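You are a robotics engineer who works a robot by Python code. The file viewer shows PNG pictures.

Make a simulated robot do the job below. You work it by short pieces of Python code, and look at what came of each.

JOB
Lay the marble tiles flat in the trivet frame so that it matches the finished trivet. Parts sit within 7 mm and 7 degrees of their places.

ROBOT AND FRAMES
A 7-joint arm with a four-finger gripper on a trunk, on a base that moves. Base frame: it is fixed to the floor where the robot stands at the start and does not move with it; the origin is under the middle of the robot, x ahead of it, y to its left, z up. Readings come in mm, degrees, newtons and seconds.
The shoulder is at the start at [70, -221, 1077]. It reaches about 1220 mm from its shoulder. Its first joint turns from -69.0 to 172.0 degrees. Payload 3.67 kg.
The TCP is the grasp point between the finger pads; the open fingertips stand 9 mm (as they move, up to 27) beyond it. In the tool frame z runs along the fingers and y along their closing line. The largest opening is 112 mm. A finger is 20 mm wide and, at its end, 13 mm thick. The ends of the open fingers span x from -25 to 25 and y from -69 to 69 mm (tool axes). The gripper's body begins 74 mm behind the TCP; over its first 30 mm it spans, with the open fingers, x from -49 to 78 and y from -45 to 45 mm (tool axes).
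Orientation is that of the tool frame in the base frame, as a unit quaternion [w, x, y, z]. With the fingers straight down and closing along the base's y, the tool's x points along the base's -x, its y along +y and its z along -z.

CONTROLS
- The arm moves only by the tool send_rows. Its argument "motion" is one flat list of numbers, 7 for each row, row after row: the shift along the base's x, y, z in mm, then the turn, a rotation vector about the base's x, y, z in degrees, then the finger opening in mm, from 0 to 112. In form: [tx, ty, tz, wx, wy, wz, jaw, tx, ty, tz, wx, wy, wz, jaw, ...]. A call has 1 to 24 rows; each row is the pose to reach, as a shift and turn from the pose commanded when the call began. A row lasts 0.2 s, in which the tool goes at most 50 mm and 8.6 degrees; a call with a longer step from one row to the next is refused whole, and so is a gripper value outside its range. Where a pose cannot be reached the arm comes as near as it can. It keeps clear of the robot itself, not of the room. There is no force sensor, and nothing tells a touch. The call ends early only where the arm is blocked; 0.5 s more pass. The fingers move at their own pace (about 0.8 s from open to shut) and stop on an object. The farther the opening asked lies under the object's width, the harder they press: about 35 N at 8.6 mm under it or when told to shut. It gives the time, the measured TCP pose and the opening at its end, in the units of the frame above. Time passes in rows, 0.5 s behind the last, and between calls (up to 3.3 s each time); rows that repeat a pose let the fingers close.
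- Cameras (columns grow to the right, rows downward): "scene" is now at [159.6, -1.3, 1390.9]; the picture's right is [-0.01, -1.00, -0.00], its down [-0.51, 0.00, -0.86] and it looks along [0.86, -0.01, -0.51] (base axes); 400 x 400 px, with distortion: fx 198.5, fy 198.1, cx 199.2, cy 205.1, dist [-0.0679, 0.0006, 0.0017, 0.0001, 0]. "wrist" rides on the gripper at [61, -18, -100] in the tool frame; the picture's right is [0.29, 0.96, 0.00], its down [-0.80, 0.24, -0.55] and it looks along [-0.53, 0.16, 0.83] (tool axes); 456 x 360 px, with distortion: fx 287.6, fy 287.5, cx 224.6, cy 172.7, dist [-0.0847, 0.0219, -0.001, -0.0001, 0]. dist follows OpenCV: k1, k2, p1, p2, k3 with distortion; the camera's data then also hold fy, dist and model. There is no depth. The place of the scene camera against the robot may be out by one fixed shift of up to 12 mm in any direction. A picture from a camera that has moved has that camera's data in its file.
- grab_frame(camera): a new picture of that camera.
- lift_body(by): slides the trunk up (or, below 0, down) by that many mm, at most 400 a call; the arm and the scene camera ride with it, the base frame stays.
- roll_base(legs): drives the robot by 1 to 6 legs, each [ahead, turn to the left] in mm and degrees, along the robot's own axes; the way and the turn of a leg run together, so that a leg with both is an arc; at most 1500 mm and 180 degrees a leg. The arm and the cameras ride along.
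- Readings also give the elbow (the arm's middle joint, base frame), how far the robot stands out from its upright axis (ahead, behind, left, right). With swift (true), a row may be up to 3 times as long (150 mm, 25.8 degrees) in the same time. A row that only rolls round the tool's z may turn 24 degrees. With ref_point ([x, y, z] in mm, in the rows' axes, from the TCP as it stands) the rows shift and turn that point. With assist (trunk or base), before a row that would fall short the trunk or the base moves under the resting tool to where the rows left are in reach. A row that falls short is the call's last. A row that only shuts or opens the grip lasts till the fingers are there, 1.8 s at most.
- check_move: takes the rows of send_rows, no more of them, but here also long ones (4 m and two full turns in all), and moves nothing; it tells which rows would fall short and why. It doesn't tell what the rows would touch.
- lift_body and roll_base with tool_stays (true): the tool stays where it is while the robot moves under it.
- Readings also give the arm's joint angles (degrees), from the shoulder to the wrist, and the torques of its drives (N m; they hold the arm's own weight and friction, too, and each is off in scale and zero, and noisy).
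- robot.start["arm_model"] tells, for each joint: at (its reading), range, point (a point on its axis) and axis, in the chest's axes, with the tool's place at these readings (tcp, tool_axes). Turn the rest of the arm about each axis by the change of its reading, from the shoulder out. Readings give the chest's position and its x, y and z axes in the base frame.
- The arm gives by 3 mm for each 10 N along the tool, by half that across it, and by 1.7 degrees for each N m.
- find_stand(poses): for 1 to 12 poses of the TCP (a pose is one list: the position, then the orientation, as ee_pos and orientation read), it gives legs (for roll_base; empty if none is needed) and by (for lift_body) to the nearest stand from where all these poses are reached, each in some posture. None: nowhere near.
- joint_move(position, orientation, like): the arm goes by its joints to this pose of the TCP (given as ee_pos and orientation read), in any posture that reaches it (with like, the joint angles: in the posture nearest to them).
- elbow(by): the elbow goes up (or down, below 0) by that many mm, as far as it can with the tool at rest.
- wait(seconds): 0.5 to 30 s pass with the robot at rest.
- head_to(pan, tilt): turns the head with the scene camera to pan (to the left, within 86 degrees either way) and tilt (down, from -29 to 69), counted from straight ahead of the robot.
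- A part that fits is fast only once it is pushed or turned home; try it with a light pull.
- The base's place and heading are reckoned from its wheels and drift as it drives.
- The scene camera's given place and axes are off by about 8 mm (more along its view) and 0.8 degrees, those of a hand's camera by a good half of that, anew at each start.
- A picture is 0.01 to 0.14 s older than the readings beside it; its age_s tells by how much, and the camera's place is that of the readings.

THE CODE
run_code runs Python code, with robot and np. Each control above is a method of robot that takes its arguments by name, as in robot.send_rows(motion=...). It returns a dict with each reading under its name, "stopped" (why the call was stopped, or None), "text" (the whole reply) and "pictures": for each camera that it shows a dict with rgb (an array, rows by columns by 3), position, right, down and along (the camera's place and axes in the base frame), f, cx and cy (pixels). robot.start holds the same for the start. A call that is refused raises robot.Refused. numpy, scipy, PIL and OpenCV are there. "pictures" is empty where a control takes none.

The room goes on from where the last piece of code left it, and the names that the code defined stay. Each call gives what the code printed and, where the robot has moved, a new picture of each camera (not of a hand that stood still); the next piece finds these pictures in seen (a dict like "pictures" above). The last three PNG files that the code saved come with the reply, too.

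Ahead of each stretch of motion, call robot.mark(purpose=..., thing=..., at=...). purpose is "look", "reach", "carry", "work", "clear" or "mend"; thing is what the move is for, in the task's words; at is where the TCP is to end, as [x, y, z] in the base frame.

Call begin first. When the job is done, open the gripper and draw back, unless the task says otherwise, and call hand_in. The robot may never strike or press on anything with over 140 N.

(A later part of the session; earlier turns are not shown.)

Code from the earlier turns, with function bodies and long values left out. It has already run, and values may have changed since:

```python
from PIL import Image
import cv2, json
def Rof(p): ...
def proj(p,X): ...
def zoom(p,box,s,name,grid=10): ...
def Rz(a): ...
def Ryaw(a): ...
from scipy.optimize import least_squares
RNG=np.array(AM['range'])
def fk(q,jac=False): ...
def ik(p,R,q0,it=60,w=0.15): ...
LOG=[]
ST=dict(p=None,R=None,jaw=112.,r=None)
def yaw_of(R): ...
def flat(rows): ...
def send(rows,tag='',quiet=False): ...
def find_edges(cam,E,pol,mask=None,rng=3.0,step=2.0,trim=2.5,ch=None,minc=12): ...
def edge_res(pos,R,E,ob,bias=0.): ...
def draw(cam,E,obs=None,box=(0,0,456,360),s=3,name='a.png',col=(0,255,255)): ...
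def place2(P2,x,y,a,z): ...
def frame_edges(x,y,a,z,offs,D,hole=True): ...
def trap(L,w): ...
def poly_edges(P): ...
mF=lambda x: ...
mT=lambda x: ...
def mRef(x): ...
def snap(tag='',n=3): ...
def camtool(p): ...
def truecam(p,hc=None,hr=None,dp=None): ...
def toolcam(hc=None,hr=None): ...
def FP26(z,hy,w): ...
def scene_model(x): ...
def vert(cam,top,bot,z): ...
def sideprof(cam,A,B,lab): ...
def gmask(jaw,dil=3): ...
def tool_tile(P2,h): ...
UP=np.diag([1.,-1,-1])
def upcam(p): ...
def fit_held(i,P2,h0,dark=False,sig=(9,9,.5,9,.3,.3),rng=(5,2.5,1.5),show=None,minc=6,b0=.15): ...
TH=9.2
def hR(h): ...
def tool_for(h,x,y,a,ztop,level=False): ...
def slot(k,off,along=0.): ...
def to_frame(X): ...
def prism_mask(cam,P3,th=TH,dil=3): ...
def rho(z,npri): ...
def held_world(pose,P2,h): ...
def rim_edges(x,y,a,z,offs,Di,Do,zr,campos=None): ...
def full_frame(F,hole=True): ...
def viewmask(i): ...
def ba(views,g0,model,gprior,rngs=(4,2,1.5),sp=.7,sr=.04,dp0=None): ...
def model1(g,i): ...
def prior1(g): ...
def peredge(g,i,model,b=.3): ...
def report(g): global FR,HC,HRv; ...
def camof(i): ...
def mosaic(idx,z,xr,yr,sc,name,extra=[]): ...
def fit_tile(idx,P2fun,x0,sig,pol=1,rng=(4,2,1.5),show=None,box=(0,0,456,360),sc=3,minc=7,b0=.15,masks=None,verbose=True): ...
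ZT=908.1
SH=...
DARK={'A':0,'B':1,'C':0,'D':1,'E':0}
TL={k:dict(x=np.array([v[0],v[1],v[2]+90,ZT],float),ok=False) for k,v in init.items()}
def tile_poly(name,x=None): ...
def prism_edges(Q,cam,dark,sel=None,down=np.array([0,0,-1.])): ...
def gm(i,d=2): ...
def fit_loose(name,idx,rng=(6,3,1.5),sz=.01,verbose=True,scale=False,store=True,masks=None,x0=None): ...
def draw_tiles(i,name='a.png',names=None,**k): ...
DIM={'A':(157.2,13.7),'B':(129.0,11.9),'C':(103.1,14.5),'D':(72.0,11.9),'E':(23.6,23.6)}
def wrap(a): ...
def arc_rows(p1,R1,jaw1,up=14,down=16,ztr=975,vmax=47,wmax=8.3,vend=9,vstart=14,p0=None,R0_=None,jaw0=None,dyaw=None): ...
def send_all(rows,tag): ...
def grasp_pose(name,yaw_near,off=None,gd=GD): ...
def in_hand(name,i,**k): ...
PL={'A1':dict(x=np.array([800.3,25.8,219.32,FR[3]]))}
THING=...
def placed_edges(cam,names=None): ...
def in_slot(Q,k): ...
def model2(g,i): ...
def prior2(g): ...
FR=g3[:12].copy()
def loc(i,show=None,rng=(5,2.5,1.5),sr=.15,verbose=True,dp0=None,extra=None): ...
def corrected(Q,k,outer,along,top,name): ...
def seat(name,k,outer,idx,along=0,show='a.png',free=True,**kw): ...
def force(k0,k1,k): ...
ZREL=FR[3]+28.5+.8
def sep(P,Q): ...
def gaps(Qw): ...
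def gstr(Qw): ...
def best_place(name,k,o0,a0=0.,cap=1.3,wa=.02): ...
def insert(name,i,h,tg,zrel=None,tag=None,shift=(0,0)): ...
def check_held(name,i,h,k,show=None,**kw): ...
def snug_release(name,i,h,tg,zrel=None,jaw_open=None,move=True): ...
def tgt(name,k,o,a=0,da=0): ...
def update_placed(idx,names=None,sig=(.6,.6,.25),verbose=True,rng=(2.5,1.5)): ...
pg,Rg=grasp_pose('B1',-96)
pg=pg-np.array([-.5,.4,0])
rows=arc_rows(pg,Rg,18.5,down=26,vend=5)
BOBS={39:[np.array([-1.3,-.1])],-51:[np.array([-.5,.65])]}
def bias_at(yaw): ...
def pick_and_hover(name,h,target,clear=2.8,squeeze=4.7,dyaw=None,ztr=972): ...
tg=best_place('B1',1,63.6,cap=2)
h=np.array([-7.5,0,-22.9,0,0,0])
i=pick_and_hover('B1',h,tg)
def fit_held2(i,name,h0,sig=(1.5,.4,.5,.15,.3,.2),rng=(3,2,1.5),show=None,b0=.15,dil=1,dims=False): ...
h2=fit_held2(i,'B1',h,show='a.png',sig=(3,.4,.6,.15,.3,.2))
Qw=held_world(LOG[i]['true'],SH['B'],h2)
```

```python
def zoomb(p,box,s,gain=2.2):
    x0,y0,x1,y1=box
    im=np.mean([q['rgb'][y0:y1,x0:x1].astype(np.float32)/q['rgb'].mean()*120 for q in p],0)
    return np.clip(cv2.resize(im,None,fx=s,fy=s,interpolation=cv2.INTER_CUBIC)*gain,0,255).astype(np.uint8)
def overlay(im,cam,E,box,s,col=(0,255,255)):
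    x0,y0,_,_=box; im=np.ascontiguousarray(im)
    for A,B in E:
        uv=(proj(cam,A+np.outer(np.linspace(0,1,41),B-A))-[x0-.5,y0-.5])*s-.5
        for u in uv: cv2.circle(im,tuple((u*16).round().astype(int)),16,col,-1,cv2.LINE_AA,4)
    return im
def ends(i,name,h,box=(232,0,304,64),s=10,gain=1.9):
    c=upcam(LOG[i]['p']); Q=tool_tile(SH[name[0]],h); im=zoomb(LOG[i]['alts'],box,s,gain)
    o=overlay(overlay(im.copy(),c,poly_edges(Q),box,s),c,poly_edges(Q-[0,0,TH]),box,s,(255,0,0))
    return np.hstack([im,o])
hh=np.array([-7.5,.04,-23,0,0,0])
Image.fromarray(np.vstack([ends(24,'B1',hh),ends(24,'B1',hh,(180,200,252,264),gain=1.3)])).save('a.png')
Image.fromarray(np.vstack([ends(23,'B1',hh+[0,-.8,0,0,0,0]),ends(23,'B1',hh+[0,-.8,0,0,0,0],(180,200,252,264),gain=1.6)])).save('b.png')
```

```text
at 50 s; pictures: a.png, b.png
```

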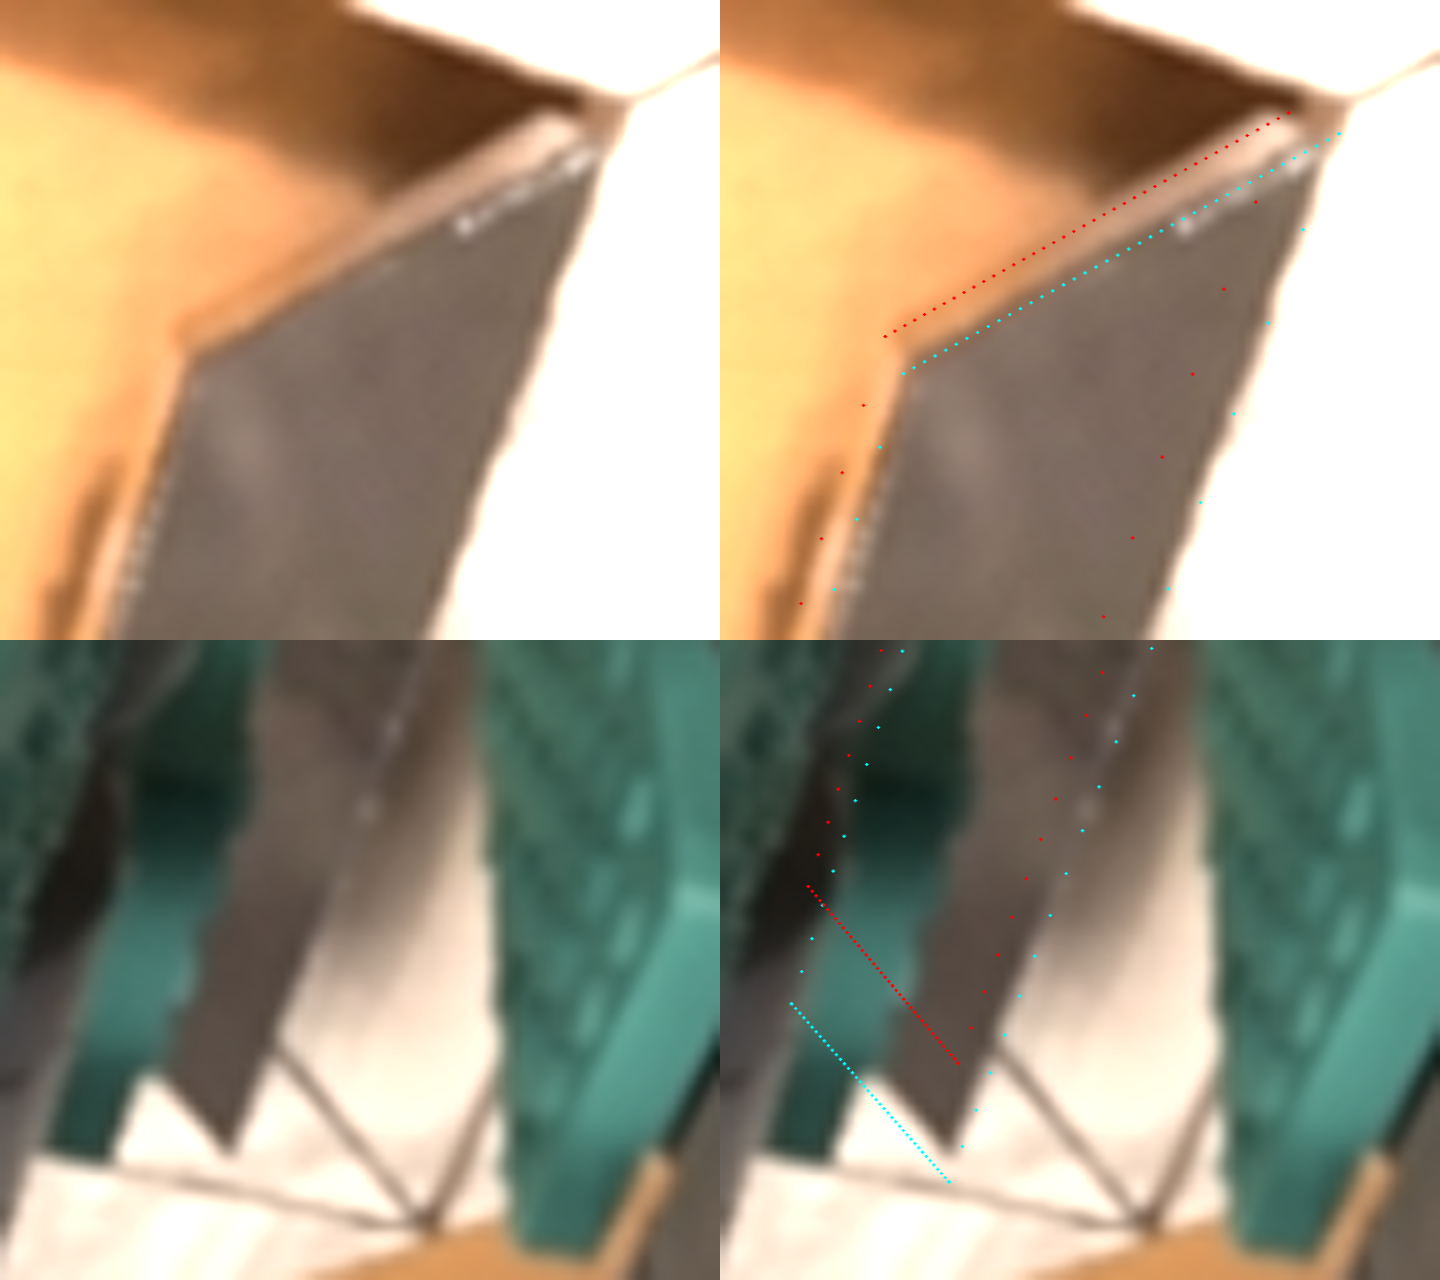

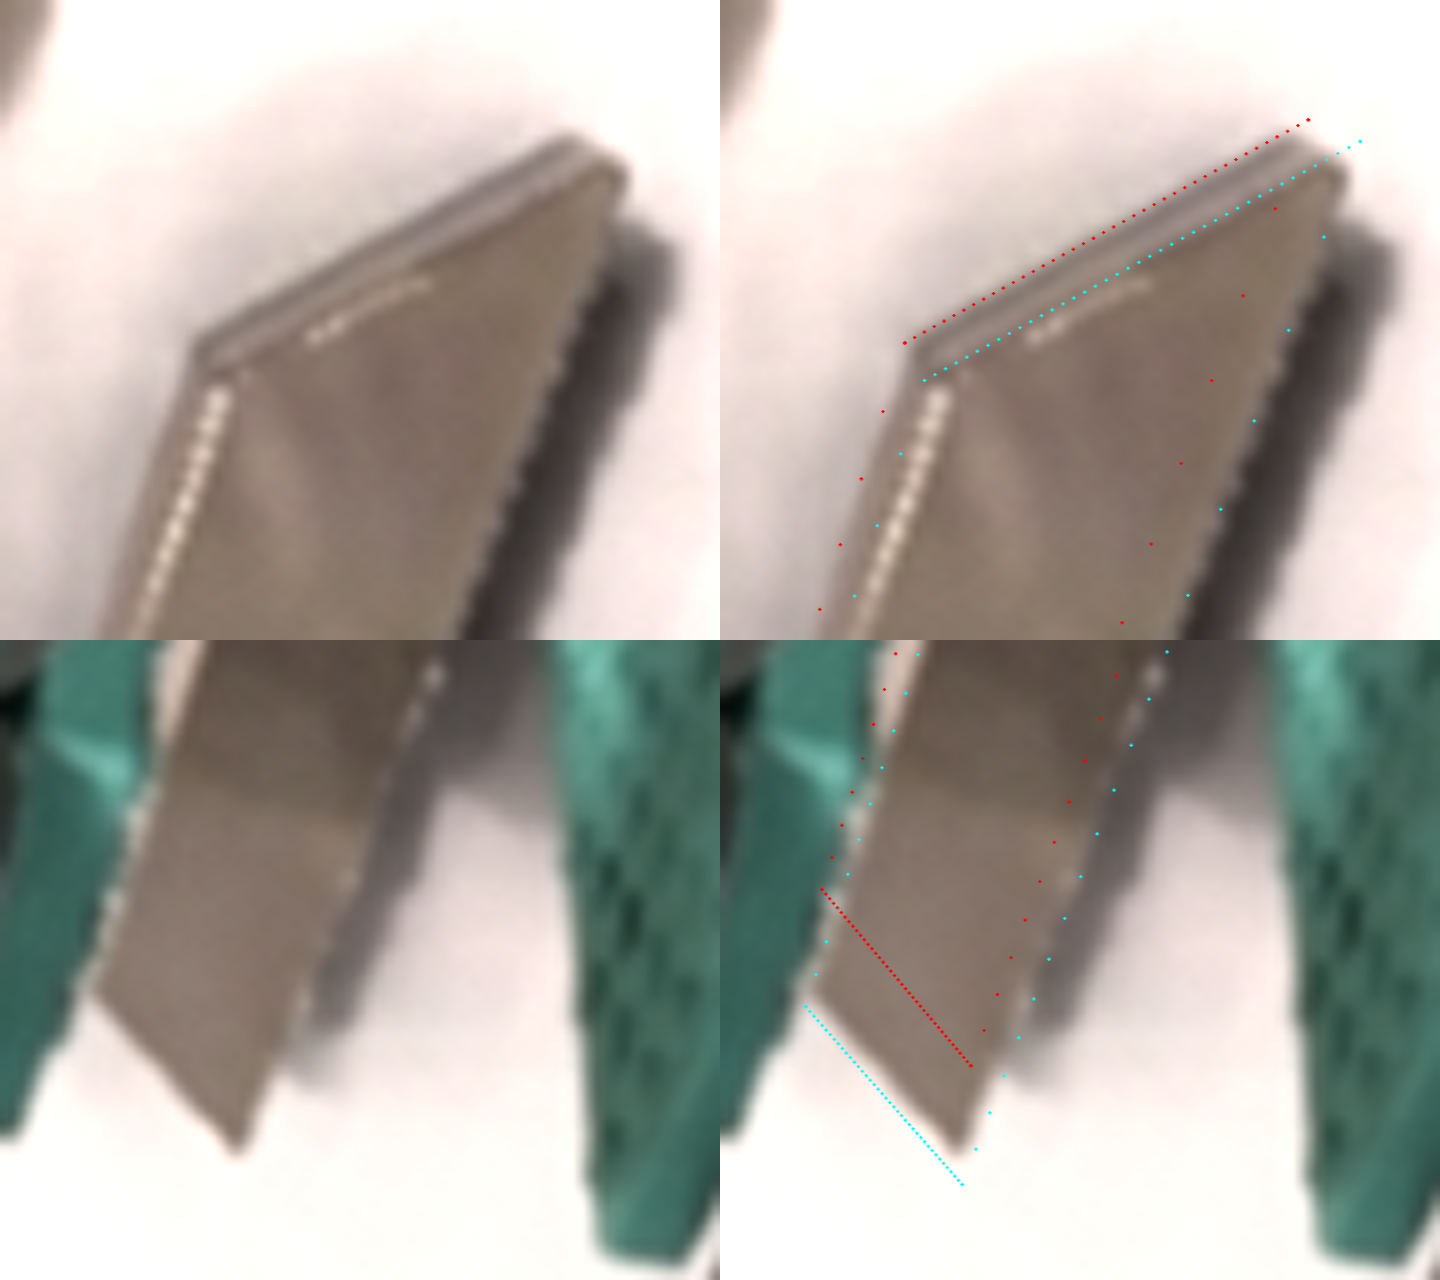

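```python
def cmd_for(i,h,tg,ztcp,name,blend=.6):
    """command for the held tile at tg, from the measured hand pose and the arm's usual offset"""
    pt,Rt=LOG[i]['true']; pc,Rc=LOG[i]['cmd'][:2]
    e=(1-blend)*(pt-pc)+blend*bias_at(yaw_of(Rc)); ey=(1-blend)*wrap(yaw_of(Rt)-yaw_of(Rc))
    yaw=tg[2]-h[3]-180
    if name[0]=='E': yaw=yaw_of(Rc)+(yaw-yaw_of(Rc)+45)%90-45
    R=Ryaw(yaw); p=np.r_[tg[:2],0]-R@UP@h[:3]; p[2]=ztcp
    return p-e,Ryaw(yaw-ey)
def insert(name,i,h,tg,push=None,zrel=None,blend=.6):
    zrel=ZREL if zrel is None else zrel; j=ST['jaw']; z0=FR[3]+TH-h[2]     # TCP height at which the tile's bottom meets the top plane
    rows=[(*cmd_for(i,h,tg,z,name,blend),j) for z in (z0+1.8,z0-.2,zrel)]
    if push is not None: rows.append((*cmd_for(i,h,push,zrel,name,.8),j))
    print('  insert',[(r_[0]-ST['p']).round(2).tolist() for r_ in rows])
    r=send(rows,'in '+name); i2=snap('in '+name); LOG[i2]['held']=(SH[name[0]],h); LOG[i2]['name']=name
    return i2
h2=np.array([-7.05,.04,-23.15,-.1,0,0]); LOG[i]['held']=(SH['B'],h2)
tg=best_place('B1',1,63.6,cap=2)
i2=insert('B1',i,h2,tg,push=tgt('B1',1,66.6,0))
h3,Qw=check_held('B1',i2,h2,1,show='a.png'); update_placed([i2],['A4','A3','A1'])
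```

```text
best B1 [63.45 -0.09 -0.03] {'A1': 1.14, 'A3': 1.14, 'A4': 1.91}
  insert [[0.36, -0.3, -0.86], [0.36, -0.3, -2.86], [0.36, -0.3, -5.71], [2.69, 1.77, -5.65]]
[24] in B1 n=4 t=51.4 stop=None pos=[888.5  13.3 946.3] err=[-0.51 -0.08  1.29] yaw=-50.67 rerr=[-0.31  0.15 -0.02] jaw=11.9 q=[144.8, 56.0, -9.8, 112.7, 105.5, 36.6, -61.6]
  snap[25] means=[113, 115, 114] camtool=[888.02  14.05 945.05] err=[-0.99  0.67  0.04] yaw=-50.57 rerr=[-0.26  0.13  0.07]
  loc[25] dp=[ 0.12 -0.08  0.56 -0.17  0.02  0.07  0.36] n=649 med=0.037 sd=[0.09 0.1  0.13 0.05] true-cmd=[-0.87  0.59  0.6 ] rot-cmd=[-0.43  0.15  0.14]
  held [ -6.64   0.06 -23.25  -0.09  -0.11  -0.    -0.     0.  ] d [ 0.41  0.02 -0.1   0.01 -0.11 -0.  ] n [124  22  29   6] res [-0.0, 0.01, -0.56, 0.13]
[[66.26, -64.03, 6.13], [66.04, 64.97, 5.84], [54.16, 53.05, 5.94], [54.34, -52.15, 6.19]] {'A1': 1.22, 'A3': 2.49, 'A4': -0.94} tcp z 945.61
  A4 k1 outer 79.75 79.73 along 0.21 moved [0.32 0.43 0.19] n [[62, 2, 0, 6]]
  A3 k0 outer 79.60 79.24 along -0.32 moved [0.06 0.11 0.1 ] n [[59, 6, 51]]
  A1 k2 outer 79.24 79.55 along -0.15 moved [0.1  0.11 0.01] n [[0, 0, 2, 1]]
at 51 s; pictures: scene, wrist, a.png
```

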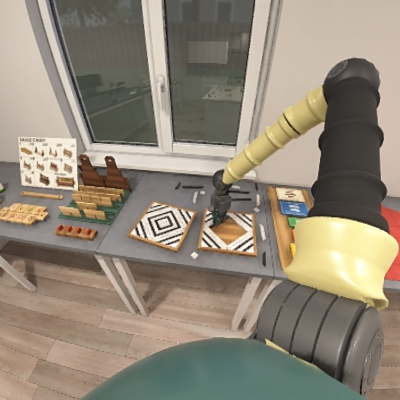

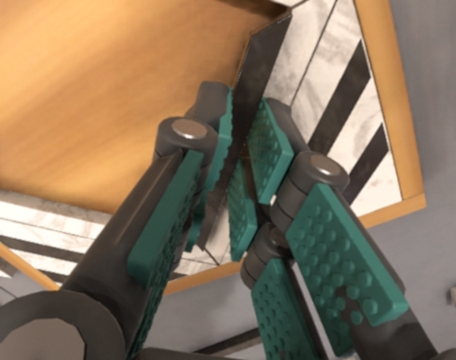

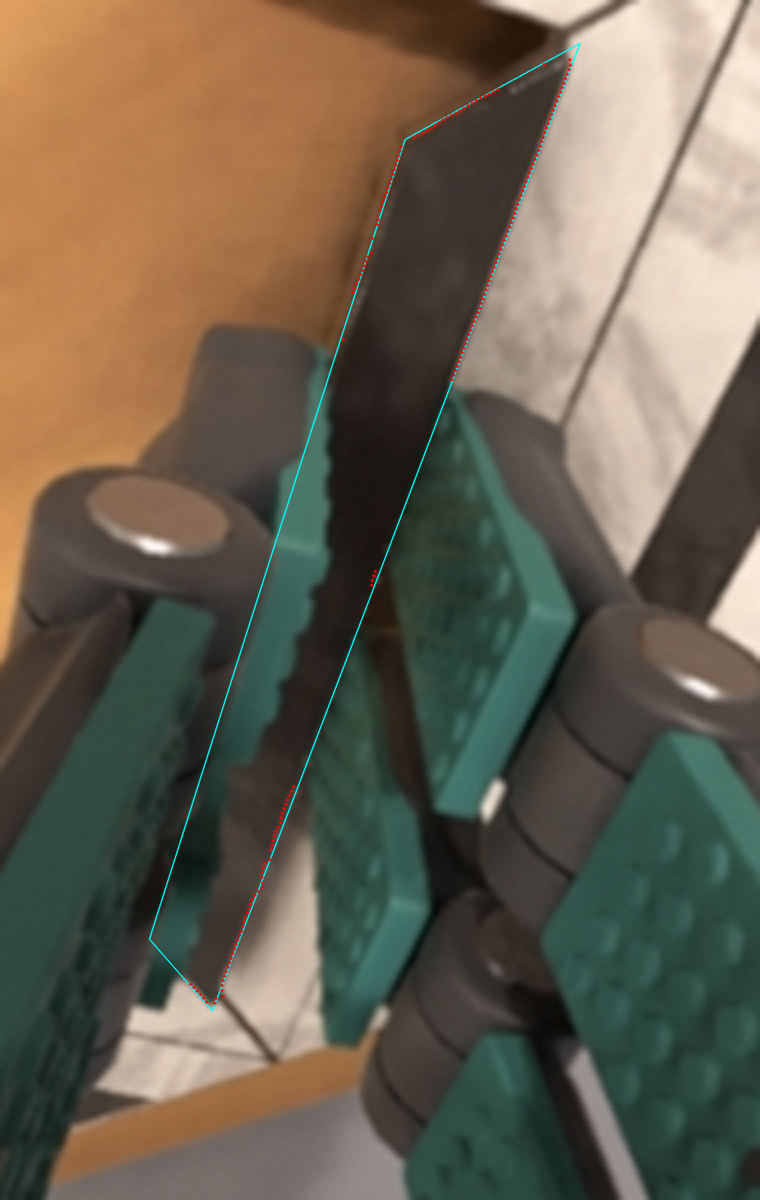

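```python
def release(name,h,k,o,jaw_open=None,along=0):
    p,R=ST['p'].copy(),ST['R']; jo=jaw_open or round(DIM[name[0]][1]+7.5)
    robot.mark(purpose="clear",thing=THING[name[0]],at=[float(v) for v in p])
    Qw=held_world(LOG[-1]['true'],SH[name[0]],h); RW=LOG[-1]['true'][1]@UP@hR(h); c=LOG[-1]['true'][0]+LOG[-1]['true'][1]@UP@h[:3]
    r=send([(p,R,jo)],'open '+name); i2=snap('open '+name); LOG[i2]['held']=(SH[name[0]],h+[0,0,-6,0,0,0])
    loc(i2); LOG[i2]['holding']=False
    x=np.array([c[0],c[1],np.degrees(np.arctan2(RW[1,0],RW[0,0])),FR[3]]); PL[name]=dict(x=x,k=k,Q=place2(SH[name[0]],*x))
    return i2
def draw_placed(i,name='a.png',box=(100,0,400,300),s=4):
    im=zoomb(LOG[i]['alts'],box,s,1.1); Image.fromarray(overlay(im,camof(i),np.concatenate([poly_edges(t['Q']) for t in PL.values()]),box,s)).save(name)
i3=release('B1',h2,1,66)
update_placed([i3],['A4','A3','A1','B1']); draw_placed(i3)
```

```text
[25] open B1 n=1 t=52.1 stop=None pos=[888.9  13.6 946.2] err=[-0.11  0.22  1.19] yaw=-50.67 rerr=[-0.26  0.25 -0.02] jaw=18.8 q=[144.7, 56.0, -9.8, 112.7, 105.4, 36.5, -61.6]
  snap[26] means=[119, 123, 127] camtool=[888.39  14.39 944.94] err=[-0.61  1.01 -0.08] yaw=-50.54 rerr=[-0.2  0.1  0.1]
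  loc[26] dp=[ 0.07 -0.07  0.62 -0.16  0.03  0.01  0.36] n=649 med=0.036 sd=[0.09 0.1  0.13 0.04] true-cmd=[-0.54  0.94  0.54] rot-cmd=[-0.36  0.12  0.12]
  A4 k1 outer 80.30 80.37 along 0.18 moved [ 0.47  0.36 -0.04] n [[69, 4, 124, 10]]
  A3 k0 outer 79.52 79.27 along -0.27 moved [ 0.03  0.06 -0.04] n [[60, 10, 51]]
  A1 k2 outer 79.23 79.54 along -0.24 moved [ 0.08  0.05 -0.  ] n [[0, 0, 2, 2]]
  B1 k1 outer 66.17 65.89 along 0.05 moved [-0.1  -0.1   0.03] n [[1, 26]]
at 52 s; pictures: scene, wrist, a.png
```

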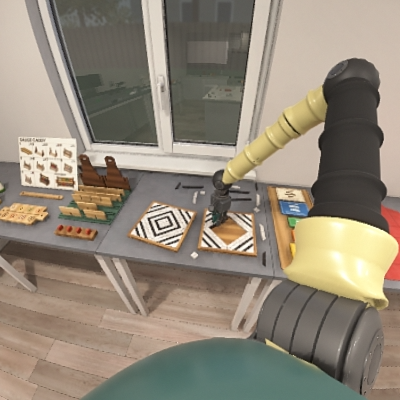

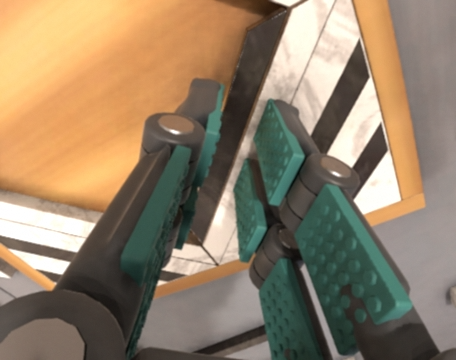

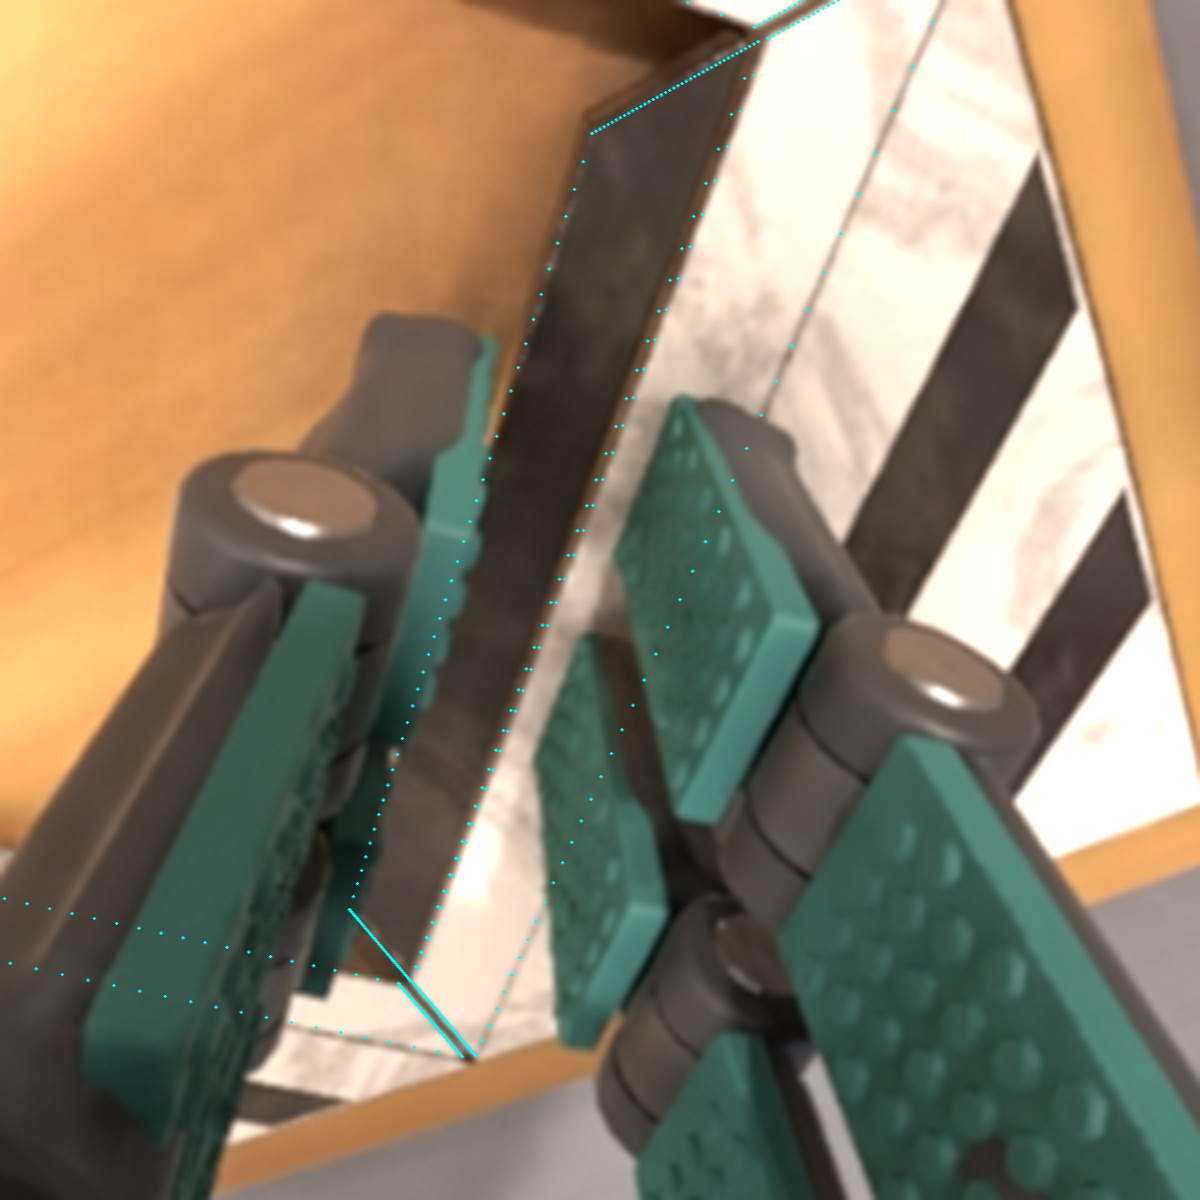

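```python
def placed_sel(name,Q,c):
    dark=DARK[name[0]]; sel=[]
    for j,(A,B) in enumerate(poly_edges(Q)):
        n=np.cross(B-A,[0,0,1.]); n/=np.linalg.norm(n); M=(A+B)/2; v=c['position']-M; vis=v@n>0; wpx=TH*abs(v@n)/(v@v)*287
        Mf=to_frame(M+n*3)[:2]
        nb=[n2 for n2,t in PL.items() if n2!=name and cv2.pointPolygonTest(to_frame(t['Q'])[:,:2].astype(np.float32),(float(Mf[0]),float(Mf[1])),False)>=0]
        wall=np.abs(Mf).max()>FR[4]
        if dark:
            if nb: continue
            if not vis or wpx<6: sel.append((j,0,-1,1. if not vis else .6))
            else: sel+= [(j,1,-1,.4),(j,0,1,.4)]
        else:
            thin=wall or (nb and not DARK[nb[0][0]])
            sel.append((j,0,1,.35 if thin else 1.))
    return sel
def update_placed(idx,names=None,sig=(.6,.6,.25),verbose=True,rng=(2.5,1.5)):
    cams=[camof(i) for i in idx]; ms=[gm(i,2) for i in idx]; Rs=[Rof(c) for c in cams]
    for name in names or list(PL):
        P=SH[name[0]]; x0=PL[name]['x'][:3].copy(); x=x0.copy(); dark=DARK[name[0]]; sg=np.array(sig)*[1,1,4 if name[0]=='E' else 157/DIM[name[0]][0]]
        for rg in rng:
            obs=[];sels=[]
            for c,m in zip(cams,ms):
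                Q=place2(P,*x,FR[3]); sel=placed_sel(name,Q,c)
                if not sel: obs.append(None); sels.append(None); continue
                E,pol,w,sel=prism_edges(Q,c,dark,sel)
                ob=find_edges(c,E,pol,m,rng=rg,minc=7,step=2,ch=[[.7,.3,0] if dark else [.1,.45,.45]]*len(E)); ob['w']=ob['w']**.5*w[ob['i']]; obs.append(ob); sels.append(sel)
            def f(x): return np.concatenate([edge_res(c['position'],R,prism_edges(place2(P,*x,FR[3]),c,dark,s_)[0],o,.1)*o['w']*.6 for c,R,o,s_ in zip(cams,Rs,obs,sels) if o is not None]+[(x-x0)/sg*.5])
            o=least_squares(f,x,loss=lambda z:rho(z,3),f_scale=.15); x=o.x
        PL[name]['x'][:3]=x; PL[name]['Q']=place2(P,*x,FR[3]); Qs=in_slot(PL[name]['Q'],PL[name]['k'])
        if verbose and any(b is not None and len(b['i']) for b in obs): print(f"  {name} k{PL[name]['k']} outer {Qs[0,0]:.2f} {Qs[1,0]:.2f} along {(Qs[0,1]+Qs[1,1])/2:.2f} moved {x-x0} n {[np.bincount(b['i']).tolist() if b is not None else None for b in obs]}")
update_placed([i3],['B1'])
BOBS[-51].append(np.array([-.7,.75]))
def reach(name,yaw_near,jaw,off=None,**kw):
    pg,Rg=grasp_pose(name,yaw_near,off=off); pg=pg-bias_at(yaw_of(Rg))*[1,1,0]
    rows=arc_rows(pg,Rg,jaw,down=26,vend=5,**kw)
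    for k in range(0,len(rows),24): pass
    if len(rows)<=24:
        t=robot.check_move(motion=flat(rows))['text']; assert t.startswith('every row'),t
    robot.mark(purpose="reach",thing=THING[name[0]],at=[float(v) for v in pg])
    r=send_all(rows,'at '+name); i=snap('at '+name); loc(i,verbose=False)
    pt,Rt=LOG[i]['true']; RU=Rt@UP; x=TL[name]['x']
    h0=np.r_[RU.T@(np.r_[x[:2],ZT]-pt),wrap(x[2]-yaw_of(Rt)-180),0,0]; print('  expected',h0)
    h=fit_held2(i,name,h0,sig=(2,2,.7,1.5,.1,.1),rng=(5,3,1.5),show='a.png')
    return i,h
i,h=reach('B3',-84,19)
```

```text
B1 k1 outer 65.98 65.69 along 0.02 moved [-0.13 -0.14  0.01] n [[10, 26]]
[26] at B3 n=9 t=55.1 stop=None pos=[1077.4 -105.   935.8] err=[-3.19  3.43  5.1 ] yaw=-84.25 rerr=[0.08 0.08 0.06] jaw=18.8 q=[140.3, 62.4, -7.6, 87.0, 122.1, 45.0, -58.8]
  snap[27] means=[129, 115, 113] camtool=[1076.89 -105.12  934.49] err=[-3.7   3.32  3.79] yaw=-84.15 rerr=[0.08 0.08 0.15]
  expected [-10.1   -3.24 -26.37 179.85   0.     0.  ]
  held [-11.32  -3.54 -26.93 179.32  -0.01   0.    -0.    -0.  ] d [-1.23 -0.3  -0.55 -0.53 -0.01  0.  ] n [190  19  75  36] res [0.35, 0.06, 0.29, -0.02]
at 55 s; pictures: scene, wrist, a.png
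```

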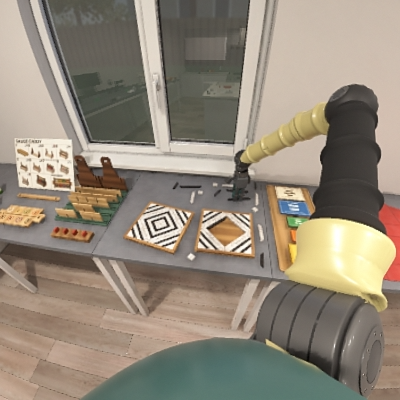

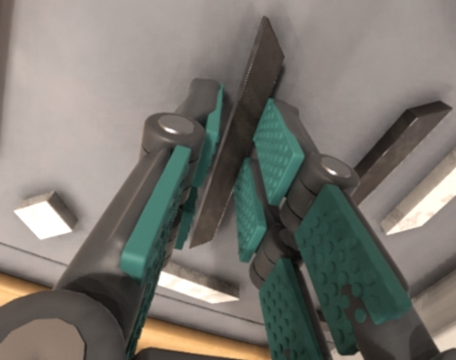

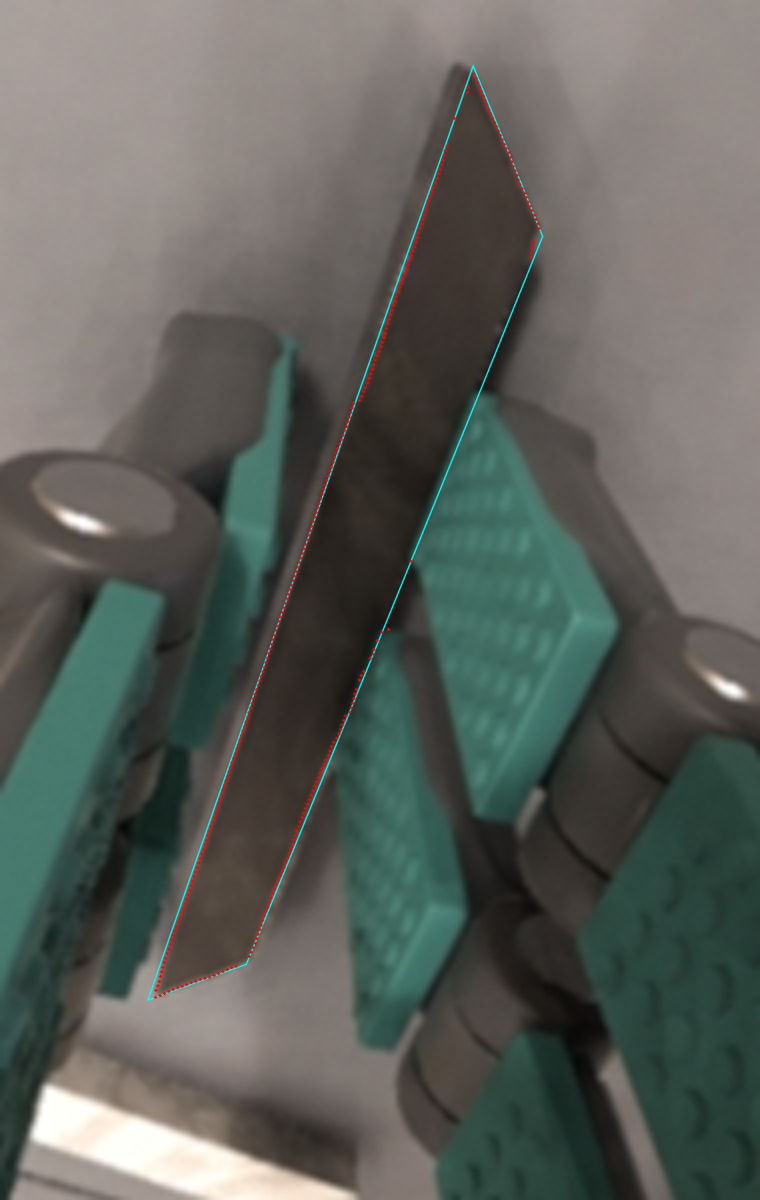

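```python
print(ST['r']['text'])
print(LOG[26]['r']['text'])
for p_,R_,j_ in arc_rows(ST['p'],ST['R'],19,down=26,vend=5,p0=LOG[26]['cmd'][0],R0_=LOG[26]['cmd'][1]): print(p_,round(yaw_of(R_),1))
```

```text
t: 55.1
ee_pos: [1077.4, -105.0, 935.8]
orientation: [-0.001, 0.671, 0.742, 0.0]
gripper_width: 18.8
joint angles: [140.3, 62.4, -7.6, 87.0, 122.1, 45.0, -58.8]
joint torques: [25.54, -33.57, 12.27, -8.48, 0.16, -0.09, -0.02]
elbow: [755.5, -273.1, 1494.0]
joints allow a turn about the tool's z of: [260.0, -110.0]
trunk travel left (down, up): [-785.0, 55.0]
robot x, y, heading: [98.1, 41.6, 44.5]
stands out: [656.0, 280.0, 301.0, 843.0]
chest position: [115.6, 19.4, 1338.1]
chest axes: [[0.7114, 0.7027, -0.0002], [-0.7026, 0.7113, 0.0204], [0.0145, -0.0143, 0.9998]]
head pan, tilt: [-42.0, 42.1]
t: 52.1
ee_pos: [888.9, 13.6, 946.2]
orientation: [-0.001, 0.428, 0.904, -0.003]
gripper_width: 18.8
joint angles: [144.7, 56.0, -9.8, 112.7, 105.4, 36.5, -61.6]
joint torques: [25.3, -28.8, 11.18, -4.8, 0.04, -0.06, -0.18]
elbow: [746.2, -240.8, 1546.6]
joints allow a turn about the tool's z of: [280.0, -110.0]
trunk travel left (down, up): [-785.0, 55.0]
robot x, y, heading: [98.1, 41.6, 44.5]
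stands out: [615.0, 280.0, 300.0, 748.0]
chest position: [97.2, 39.0, 1336.3]
chest axes: [[0.7115, 0.7027, -0.0002], [-0.7027, 0.7115, 0.0008], [0.0007, -0.0005, 1.0]]
head pan, tilt: [-42.0, 42.1]
[892.18  11.36 964.36] -51.2
[925.34  -9.72 974.32] -57.0
[962.09 -33.09 977.54] -63.5
[998.95 -56.52 977.7 ] -70.0
[1035.73  -79.9   974.94] -76.4
[1070.35 -101.92  966.91] -82.5
[1080.59 -108.43  948.89] -84.3
[1080.59 -108.43  936.77] -84.3
[1080.59 -108.43  930.7 ] -84.3
at 55 s; pictures: none, as the robot has not moved
```

```python
for k,l in enumerate(LOG):
    r_=l['r']; ca_=np.array(r_['chest axes']); b=np.array([98.1,41.6,0])
    print(k,l['tag'][:12].ljust(12),'roll %.2f pitch %.2f'%(np.degrees(ca_[1,2]),np.degrees(ca_[0,2])),r_['chest position'],'tcp',((np.array(r_['ee_pos'])-b)@Rz(44.5)).round()[:2],'elbow',((np.array(r_['elbow'])-b)@Rz(44.5)).round(),r_['joint torques'][:4])
zoom(seen['scene'],(0,0,400,400),3,'a.png',0)
```

```text
0 W1           roll 0.02 pitch -0.01 [96.8, 39.2, 1077.0] tcp [ 538. -498.] elbow [ 190. -225. 1582.] [20.63, -10.38, -2.04, -16.69]
1 W1b          roll 0.02 pitch -0.01 [97.7, 40.1, 1335.3] tcp [ 538. -499.] elbow [ 322. -314. 1783.] [27.01, -13.85, -1.64, -11.1]
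2 over frame   roll 0.02 pitch -0.01 [97.6, 40.2, 1335.4] tcp [ 465. -657.] elbow [ 280. -477. 1740.] [22.23, -26.78, 0.96, -10.35]
3 hover 1      roll 0.12 pitch 0.00 [98.4, 37.4, 1336.4] tcp [ 571. -734.] elbow [ 356. -567. 1606.] [30.78, -27.18, 2.52, -10.9]
4 down 1       roll 0.05 pitch -0.02 [98.5, 39.6, 1336.2] tcp [ 570. -730.] elbow [ 373. -579. 1566.] [32.11, -26.41, 2.33, -10.12]
5 lift 1       roll 0.08 pitch -0.03 [99.7, 39.9, 1336.2] tcp [ 568. -721.] elbow [ 362. -565. 1593.] [30.69, -26.63, 3.41, -10.77]
6 over slot 1  roll 0.04 pitch -0.02 [99.4, 39.8, 1337.4] tcp [ 475. -502.] elbow [ 415. -455. 1652.] [29.74, -15.6, -0.11, -3.84]
7 in 1         roll 0.03 pitch -0.01 [99.3, 39.8, 1337.4] tcp [ 473. -502.] elbow [ 417. -460. 1643.] [29.67, -15.86, 0.7, -3.54]
8 open 1       roll 0.02 pitch 0.00 [98.9, 39.8, 1337.4] tcp [ 474. -502.] elbow [ 417. -459. 1642.] [29.53, -14.55, -0.08, -3.46]
9 at A3        roll 0.05 pitch -0.02 [99.6, 39.7, 1337.8] tcp [ 722. -679.] elbow [ 521. -421. 1508.] [43.75, -10.96, -5.3, -11.54]
10 over slot A3 roll 0.05 pitch -0.01 [99.4, 39.6, 1337.3] tcp [ 454. -644.] elbow [ 367. -531. 1633.] [26.54, -23.37, -0.12, -6.37]
11 in A3        roll 0.02 pitch -0.01 [99.0, 39.9, 1337.3] tcp [ 454. -647.] elbow [ 369. -533. 1628.] [26.29, -23.71, -0.79, -5.91]
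12 in A3 again  roll 0.02 pitch -0.01 [99.0, 39.9, 1337.3] tcp [ 454. -647.] elbow [ 369. -533. 1628.] [26.29, -23.71, -0.79, -5.91]
13 snug A3      roll 0.02 pitch -0.02 [99.1, 40.1, 1337.3] tcp [ 454. -647.] elbow [ 369. -533. 1628.] [26.01, -24.07, -2.25, -7.11]
14 open A3      roll 0.03 pitch 0.00 [99.0, 39.7, 1337.3] tcp [ 454. -647.] elbow [ 368. -537. 1629.] [25.53, -22.74, -1.22, -6.47]
15 at A2        roll 0.02 pitch -0.03 [97.7, 39.7, 1339.2] tcp [ 880. -539.] elbow [ 586. -257. 1410.] [52.87, -2.88, -11.19, -9.48]
16 over slot A2 roll 0.03 pitch -0.01 [97.6, 39.2, 1339.0] tcp [ 412. -546.] elbow [ 389. -489. 1652.] [26.96, -20.62, -0.08, -3.07]
17 in A2        roll 0.04 pitch -0.02 [97.9, 39.2, 1339.0] tcp [ 415. -547.] elbow [ 391. -493. 1644.] [27.33, -19.08, 0.23, -2.88]
18 open A2      roll 0.04 pitch -0.01 [96.8, 39.9, 1336.0] tcp [ 412. -548.] elbow [ 390. -497. 1645.] [25.89, -19.28, 0.56, -3.88]
19 at A4        roll 0.05 pitch 0.01 [98.6, 39.3, 1336.4] tcp [ 380. -433.] elbow [ 293. -619. 1589.] [20.36, -23.43, 6.14, 1.46]
20 over slot A4 roll 0.05 pitch -0.01 [99.1, 39.6, 1336.7] tcp [ 557. -564.] elbow [ 277. -649. 1556.] [26.43, -28.13, 10.33, -5.58]
21 in A4        roll 0.06 pitch -0.02 [98.3, 39.6, 1337.8] tcp [ 559. -563.] elbow [ 282. -647. 1551.] [26.67, -27.67, 11.19, -5.8]
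22 open A4      roll 0.04 pitch -0.01 [97.9, 39.8, 1337.9] tcp [ 559. -563.] elbow [ 278. -645. 1550.] [25.61, -28.44, 10.93, -4.74]
23 at B1        roll 0.04 pitch -0.02 [98.3, 40.0, 1338.3] tcp [ 857. -481.] elbow [ 489. -503. 1463.] [47.28, -8.4, 9.16, -10.4]
24 over slot B1 roll 0.03 pitch -0.01 [97.0, 39.1, 1336.3] tcp [ 541. -575.] elbow [ 261. -655. 1557.] [24.79, -29.12, 11.06, -5.56]
25 in B1        roll 0.05 pitch -0.02 [97.3, 39.1, 1336.3] tcp [ 544. -574.] elbow [ 267. -656. 1549.] [25.24, -28.29, 11.23, -6.01]
26 open B1      roll 0.05 pitch -0.01 [97.2, 39.0, 1336.3] tcp [ 544. -574.] elbow [ 264. -656. 1547.] [25.3, -28.8, 11.18, -4.8]
27 at B3        roll 1.17 pitch -0.01 [115.6, 19.4, 1338.1] tcp [ 596. -791.] elbow [ 248. -685. 1494.] [25.54, -33.57, 12.27, -8.48]
at 55 s; pictures: a.png
```

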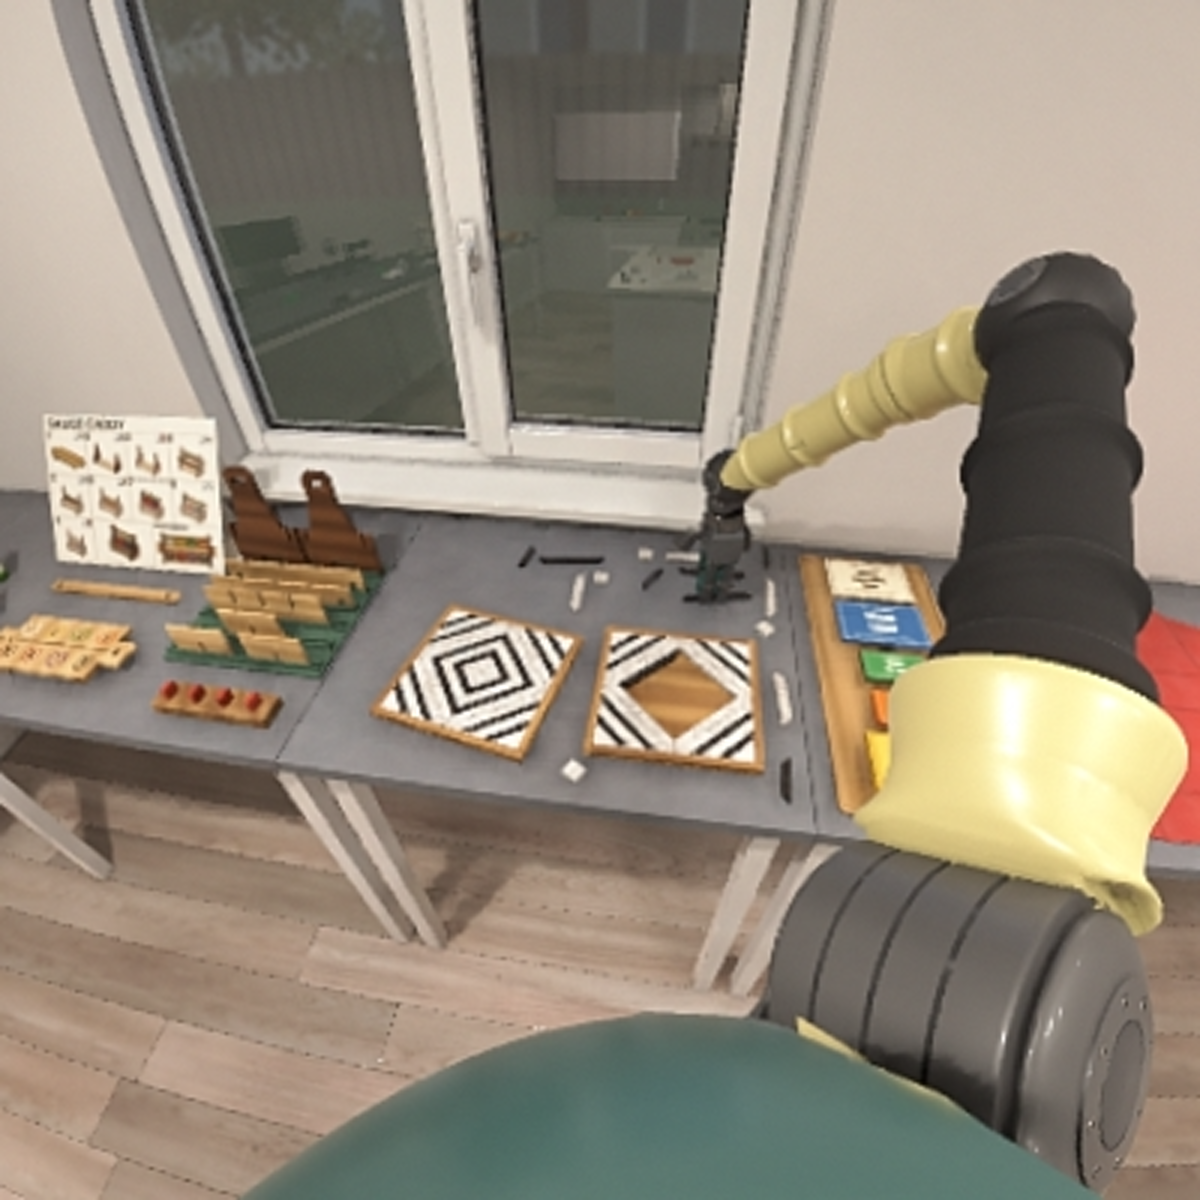

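```python
def pts_of(q):
    p,R,ps,J=fk(q,True); sh,el,wr=ps[1],ps[3],ps[5]
    return [(sh+el)/2,el,(el+wr)/2,wr,(wr+p)/2],ps,J
def grav_basis(q,g=np.array([0,0,-9.81])):
    P,ps,J=pts_of(q); ax=(J[3:]/300*180/np.pi).T; last=[3,3,5,5,7]
    return np.array([[-(np.cross(P[m]-ps[j],g)@ax[j])/1000 if j<last[m] else 0 for m in range(5)] for j in range(7)])
idx=[k for k in range(27) if k not in(7,8,11,12,13,14)]
Bs=[grav_basis(LOG[k]['r']['joint angles']) for k in idx]; Ts=np.array([LOG[k]['r']['joint torques'] for k in idx])
def f(x): return np.r_[np.array([(B@x[:5])[:4]*x[5:9]+x[9:13] for B in Bs]).ravel()-Ts[:,:4].ravel(),(x[5:9]-1)/.05*.5,x[9:13]*.5,(x[:5]-1.3)*.1]
o=least_squares(f,np.r_[np.ones(5),np.ones(4),np.zeros(4)]); xm=o.x; print(xm,np.std(o.fun))
q=LOG[27]['r']['joint angles']; gch=np.array(LOG[27]['r']['chest axes'])@np.array([0,0,-9.81])
pred=(grav_basis(q,gch)@xm[:5])[:4]*xm[5:9]+xm[9:13]; print(pred,LOG[27]['r']['joint torques'])
J=fk(q,True)[3][:3,:4]*180/np.pi/1000
print('force by the hand',np.linalg.lstsq(J.T,np.array(LOG[27]['r']['joint torques'][:4])-pred,rcond=None)[0])
def moment(q): 
    P=np.array(pts_of(q)[0]); return (xm[:5]@P)[:2]*9.81/1000
for k in (2,3,4,5,9,10,15,20,23,24,27): print(k,LOG[k]['tag'],moment(LOG[k]['r']['joint angles']))
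# the same TCP with the elbow raised
ca_=np.array(LOG[27]['r']['chest axes']); pc=ca_@(np.array(LOG[27]['r']['ee_pos'])-LOG[27]['r']['chest position'])
for q0 in (q,LOG[4]['r']['joint angles'],LOG[9]['r']['joint angles']):
    qq,e,el=ik(pc,ca_@ST['R'],q0,w=0); print(qq,e,el,moment(qq))
```

```text
[ 2.11  2.88  2.25  1.63  0.84  1.    1.04  0.96  0.99 -1.45 -0.21  0.54 -1.36] 0.45523586610590244
[ 26.   -34.46  12.06  -8.6 ] [25.54, -33.57, 12.27, -8.48, 0.16, -0.09, -0.02]
force by the hand [ 2.04 -0.19 -2.9 ]
2 over frame [ 31.05 -49.07]
3 hover 1 [ 38.56 -56.09]
4 down 1 [ 39.34 -56.68]
5 lift 1 [ 38.74 -55.8 ]
9 at A3 [ 52.03 -46.92]
10 over slot A3 [ 34.91 -51.3 ]
15 at A2 [ 60.81 -34.06]
20 over slot A4 [ 34.03 -54.33]
23 at B1 [ 55.29 -44.27]
24 over slot B1 [ 32.75 -54.97]
27 at B3 [ 34.09 -63.33]
[139.9   62.33  -7.32  86.82 122.22  45.06 -58.7 ] 4.721768995590352e-13 [ 250.6  -683.62  158.64] [ 34.22 -63.31]
[113.54  20.67 -45.17  86.82  52.8  -42.44  47.43] 5.684341886080802e-14 [ 517.84 -428.79  167.32] [ 47.47 -50.67]
[113.01  20.18 -45.79  86.82  54.04 -43.05  46.76] 2.7847474288855413e-13 [ 520.82 -424.92  164.03] [ 47.62 -50.48]
at 55 s; pictures: none, as the robot has not moved
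```

```python
rem=[('B2',1177,158,-87),('B3',1081,-115,-84),('B4',1149,-113,-95),('C2',1196,-74,-92),('C3',1080,-212,-8),('C4',846,-194,-3),('D1',1187,245,-16),('D3',1190,-225,0),('D4',702,-174,-10),('E2',1203,17,0),('E3',999,-190,40),('E4',705,119,-39),('fr',846,-30,-51),('fr',846,-30,39)]
qA=np.array(LOG[4]['r']['joint angles']); qB=np.array(LOG[26]['r']['joint angles'])
def elbow_set(p,R):
    out=[]
    for q0 in (qA,qB):
        q,e,el=ik(p,R,q0,it=40,w=.05); out.append((q,e,el))
    return out
for turn,ln in [(-20,100),(-25,125),(-30,140),(-35,150)]:
    hd=44.5+turn; ch=ln*np.sinc(np.radians(turn/2)/np.pi); b=np.array([98.1,41.6])+ch*np.array([np.cos(np.radians(44.5+turn/2)),np.sin(np.radians(44.5+turn/2))])
    print(turn,ln,b,hd)
    for nme,x_,y_,a in rem:
        Rb=Rz(hd); p=Rb.T@(np.array([x_,y_,930.])-[b[0],b[1],1337]); s_=''
        for q,e,el in elbow_set(p,Rb.T@Ryaw(a)):
            mg=np.minimum(q-RNG[:,0],RNG[:,1]-q); s_+=f"  M={moment(q).round()} mg={mg.min():.0f}(j{mg.argmin()+1}) e={e:.0f}"
        if nme in('B2','B4','C3','D1','D3','D4','E4'): print('   ',nme,s_)
```

```text
-20 100 [180.09  97.95] 24.5
    B2   M=[ 62. -23.] mg=14(j2) e=0  M=[ 60. -37.] mg=36(j5) e=0
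    B4   M=[ 57. -38.] mg=29(j2) e=0  M=[ 49. -53.] mg=39(j5) e=0
    C3   M=[ 50. -47.] mg=46(j2) e=0  M=[ 40. -59.] mg=32(j7) e=0
    D1   M=[ 64. -21.] mg=17(j2) e=0  M=[ 63. -32.] mg=42(j5) e=0
    D3   M=[ 54. -50.] mg=49(j2) e=0  M=[ 47. -59.] mg=11(j7) e=0
    D4   M=[ 32. -45.] mg=5(j4) e=0  M=[ 26. -50.] mg=5(j4) e=0
    E4   M=[ 43. -23.] mg=10(j4) e=0  M=[ 42. -31.] mg=10(j4) e=0
-25 125 [203.27 107.32] 19.5
    B2   M=[ 62. -18.] mg=9(j2) e=0  M=[ 61. -32.] mg=37(j5) e=0
    B4   M=[ 58. -33.] mg=24(j2) e=0  M=[ 52. -49.] mg=40(j5) e=0
    C3   M=[ 52. -43.] mg=42(j2) e=0  M=[ 43. -56.] mg=33(j7) e=0
    D1   M=[ 64. -16.] mg=12(j2) e=0  M=[ 63. -27.] mg=42(j2) e=0
    D3   M=[ 56. -46.] mg=44(j2) e=0  M=[ 50. -56.] mg=13(j7) e=0
    D4   M=[ 34. -42.] mg=4(j4) e=0  M=[ 28. -49.] mg=4(j4) e=0
    E4   M=[ 43. -20.] mg=9(j4) e=0  M=[ 42. -28.] mg=9(j4) e=0
-30 140 [218.56 109.75] 14.5
    B2   M=[ 62. -13.] mg=5(j2) e=0  M=[ 62. -27.] mg=38(j5) e=0
    B4   M=[ 59. -28.] mg=19(j2) e=0  M=[ 54. -44.] mg=40(j5) e=0
    C3   M=[ 54. -39.] mg=37(j2) e=0  M=[ 46. -52.] mg=34(j7) e=0
    D1   M=[ 63. -11.] mg=8(j2) e=0  M=[ 64. -22.] mg=36(j2) e=0
    D3   M=[ 58. -41.] mg=39(j2) e=0  M=[ 53. -51.] mg=14(j7) e=0
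    D4   M=[ 36. -39.] mg=4(j4) e=0  M=[ 30. -47.] mg=4(j4) e=0
    E4   M=[ 42. -16.] mg=10(j4) e=0  M=[ 43. -25.] mg=10(j4) e=0
-35 150 [229.68 108.64] 9.5
    B2   M=[61. -8.] mg=1(j2) e=0  M=[ 63. -22.] mg=36(j2) e=0
    B4   M=[ 60. -23.] mg=14(j2) e=0  M=[ 57. -39.] mg=40(j5) e=0
    C3   M=[ 55. -34.] mg=31(j2) e=0  M=[ 50. -47.] mg=34(j7) e=0
    D1   M=[63. -6.] mg=3(j2) e=0  M=[ 64. -16.] mg=30(j2) e=0
    D3   M=[ 60. -36.] mg=34(j2) e=0  M=[ 56. -47.] mg=14(j7) e=0
    D4   M=[ 38. -36.] mg=5(j4) e=0  M=[ 33. -44.] mg=5(j4) e=0
    E4   M=[ 42. -12.] mg=11(j4) e=0  M=[ 44. -21.] mg=11(j4) e=0
at 55 s; pictures: none, as the robot has not moved
```

```python
turn,ln=-32,145
hd=44.5+turn; ch=ln*np.sinc(np.radians(turn/2)/np.pi); b=np.array([98.1,41.6])+ch*np.array([np.cos(np.radians(44.5+turn/2)),np.sin(np.radians(44.5+turn/2))])
loc_=Rz(hd).T@np.r_[np.array([1060,-100])-b,0]; w=Rz(44.5)@loc_+[98.1,41.6,1020]; print(b,loc_,w)
rows=arc_rows(w,Ryaw(-52),19,up=30,down=0.1,ztr=1020,vmax=40,vstart=8,vend=20)
print(len(rows),robot.check_move(motion=flat(rows))['text'])
robot.mark(purpose="mend",thing="robot's lean to its right",at=[float(v) for v in w])
r=send(rows,'unlean'); print(r['chest position'],r['chest axes'],r['robot x, y, heading'],moment(r['joint angles']))
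```

```text
[223.88 109.89] [ 770.87 -385.89    0.  ] [ 918.4   306.68 1020.  ]
14 every row is in reach
[27] unlean n=14 t=59.2 stop=None pos=[ 917.7  308.1 1020.6] err=[-0.7   1.42  0.6 ] yaw=-51.85 rerr=[0.05 0.1  0.15] jaw=18.8 q=[126.2, 36.2, 19.0, 95.6, 124.9, 46.1, -57.3]
[99.0, 40.3, 1336.5] [[0.7114, 0.7028, -0.0003], [-0.7028, 0.7114, 0.0005], [0.0005, -0.0001, 1.0]] [98.1, 41.6, 44.5] [ 49.5  -41.61]
at 59 s; pictures: scene, wrist
```

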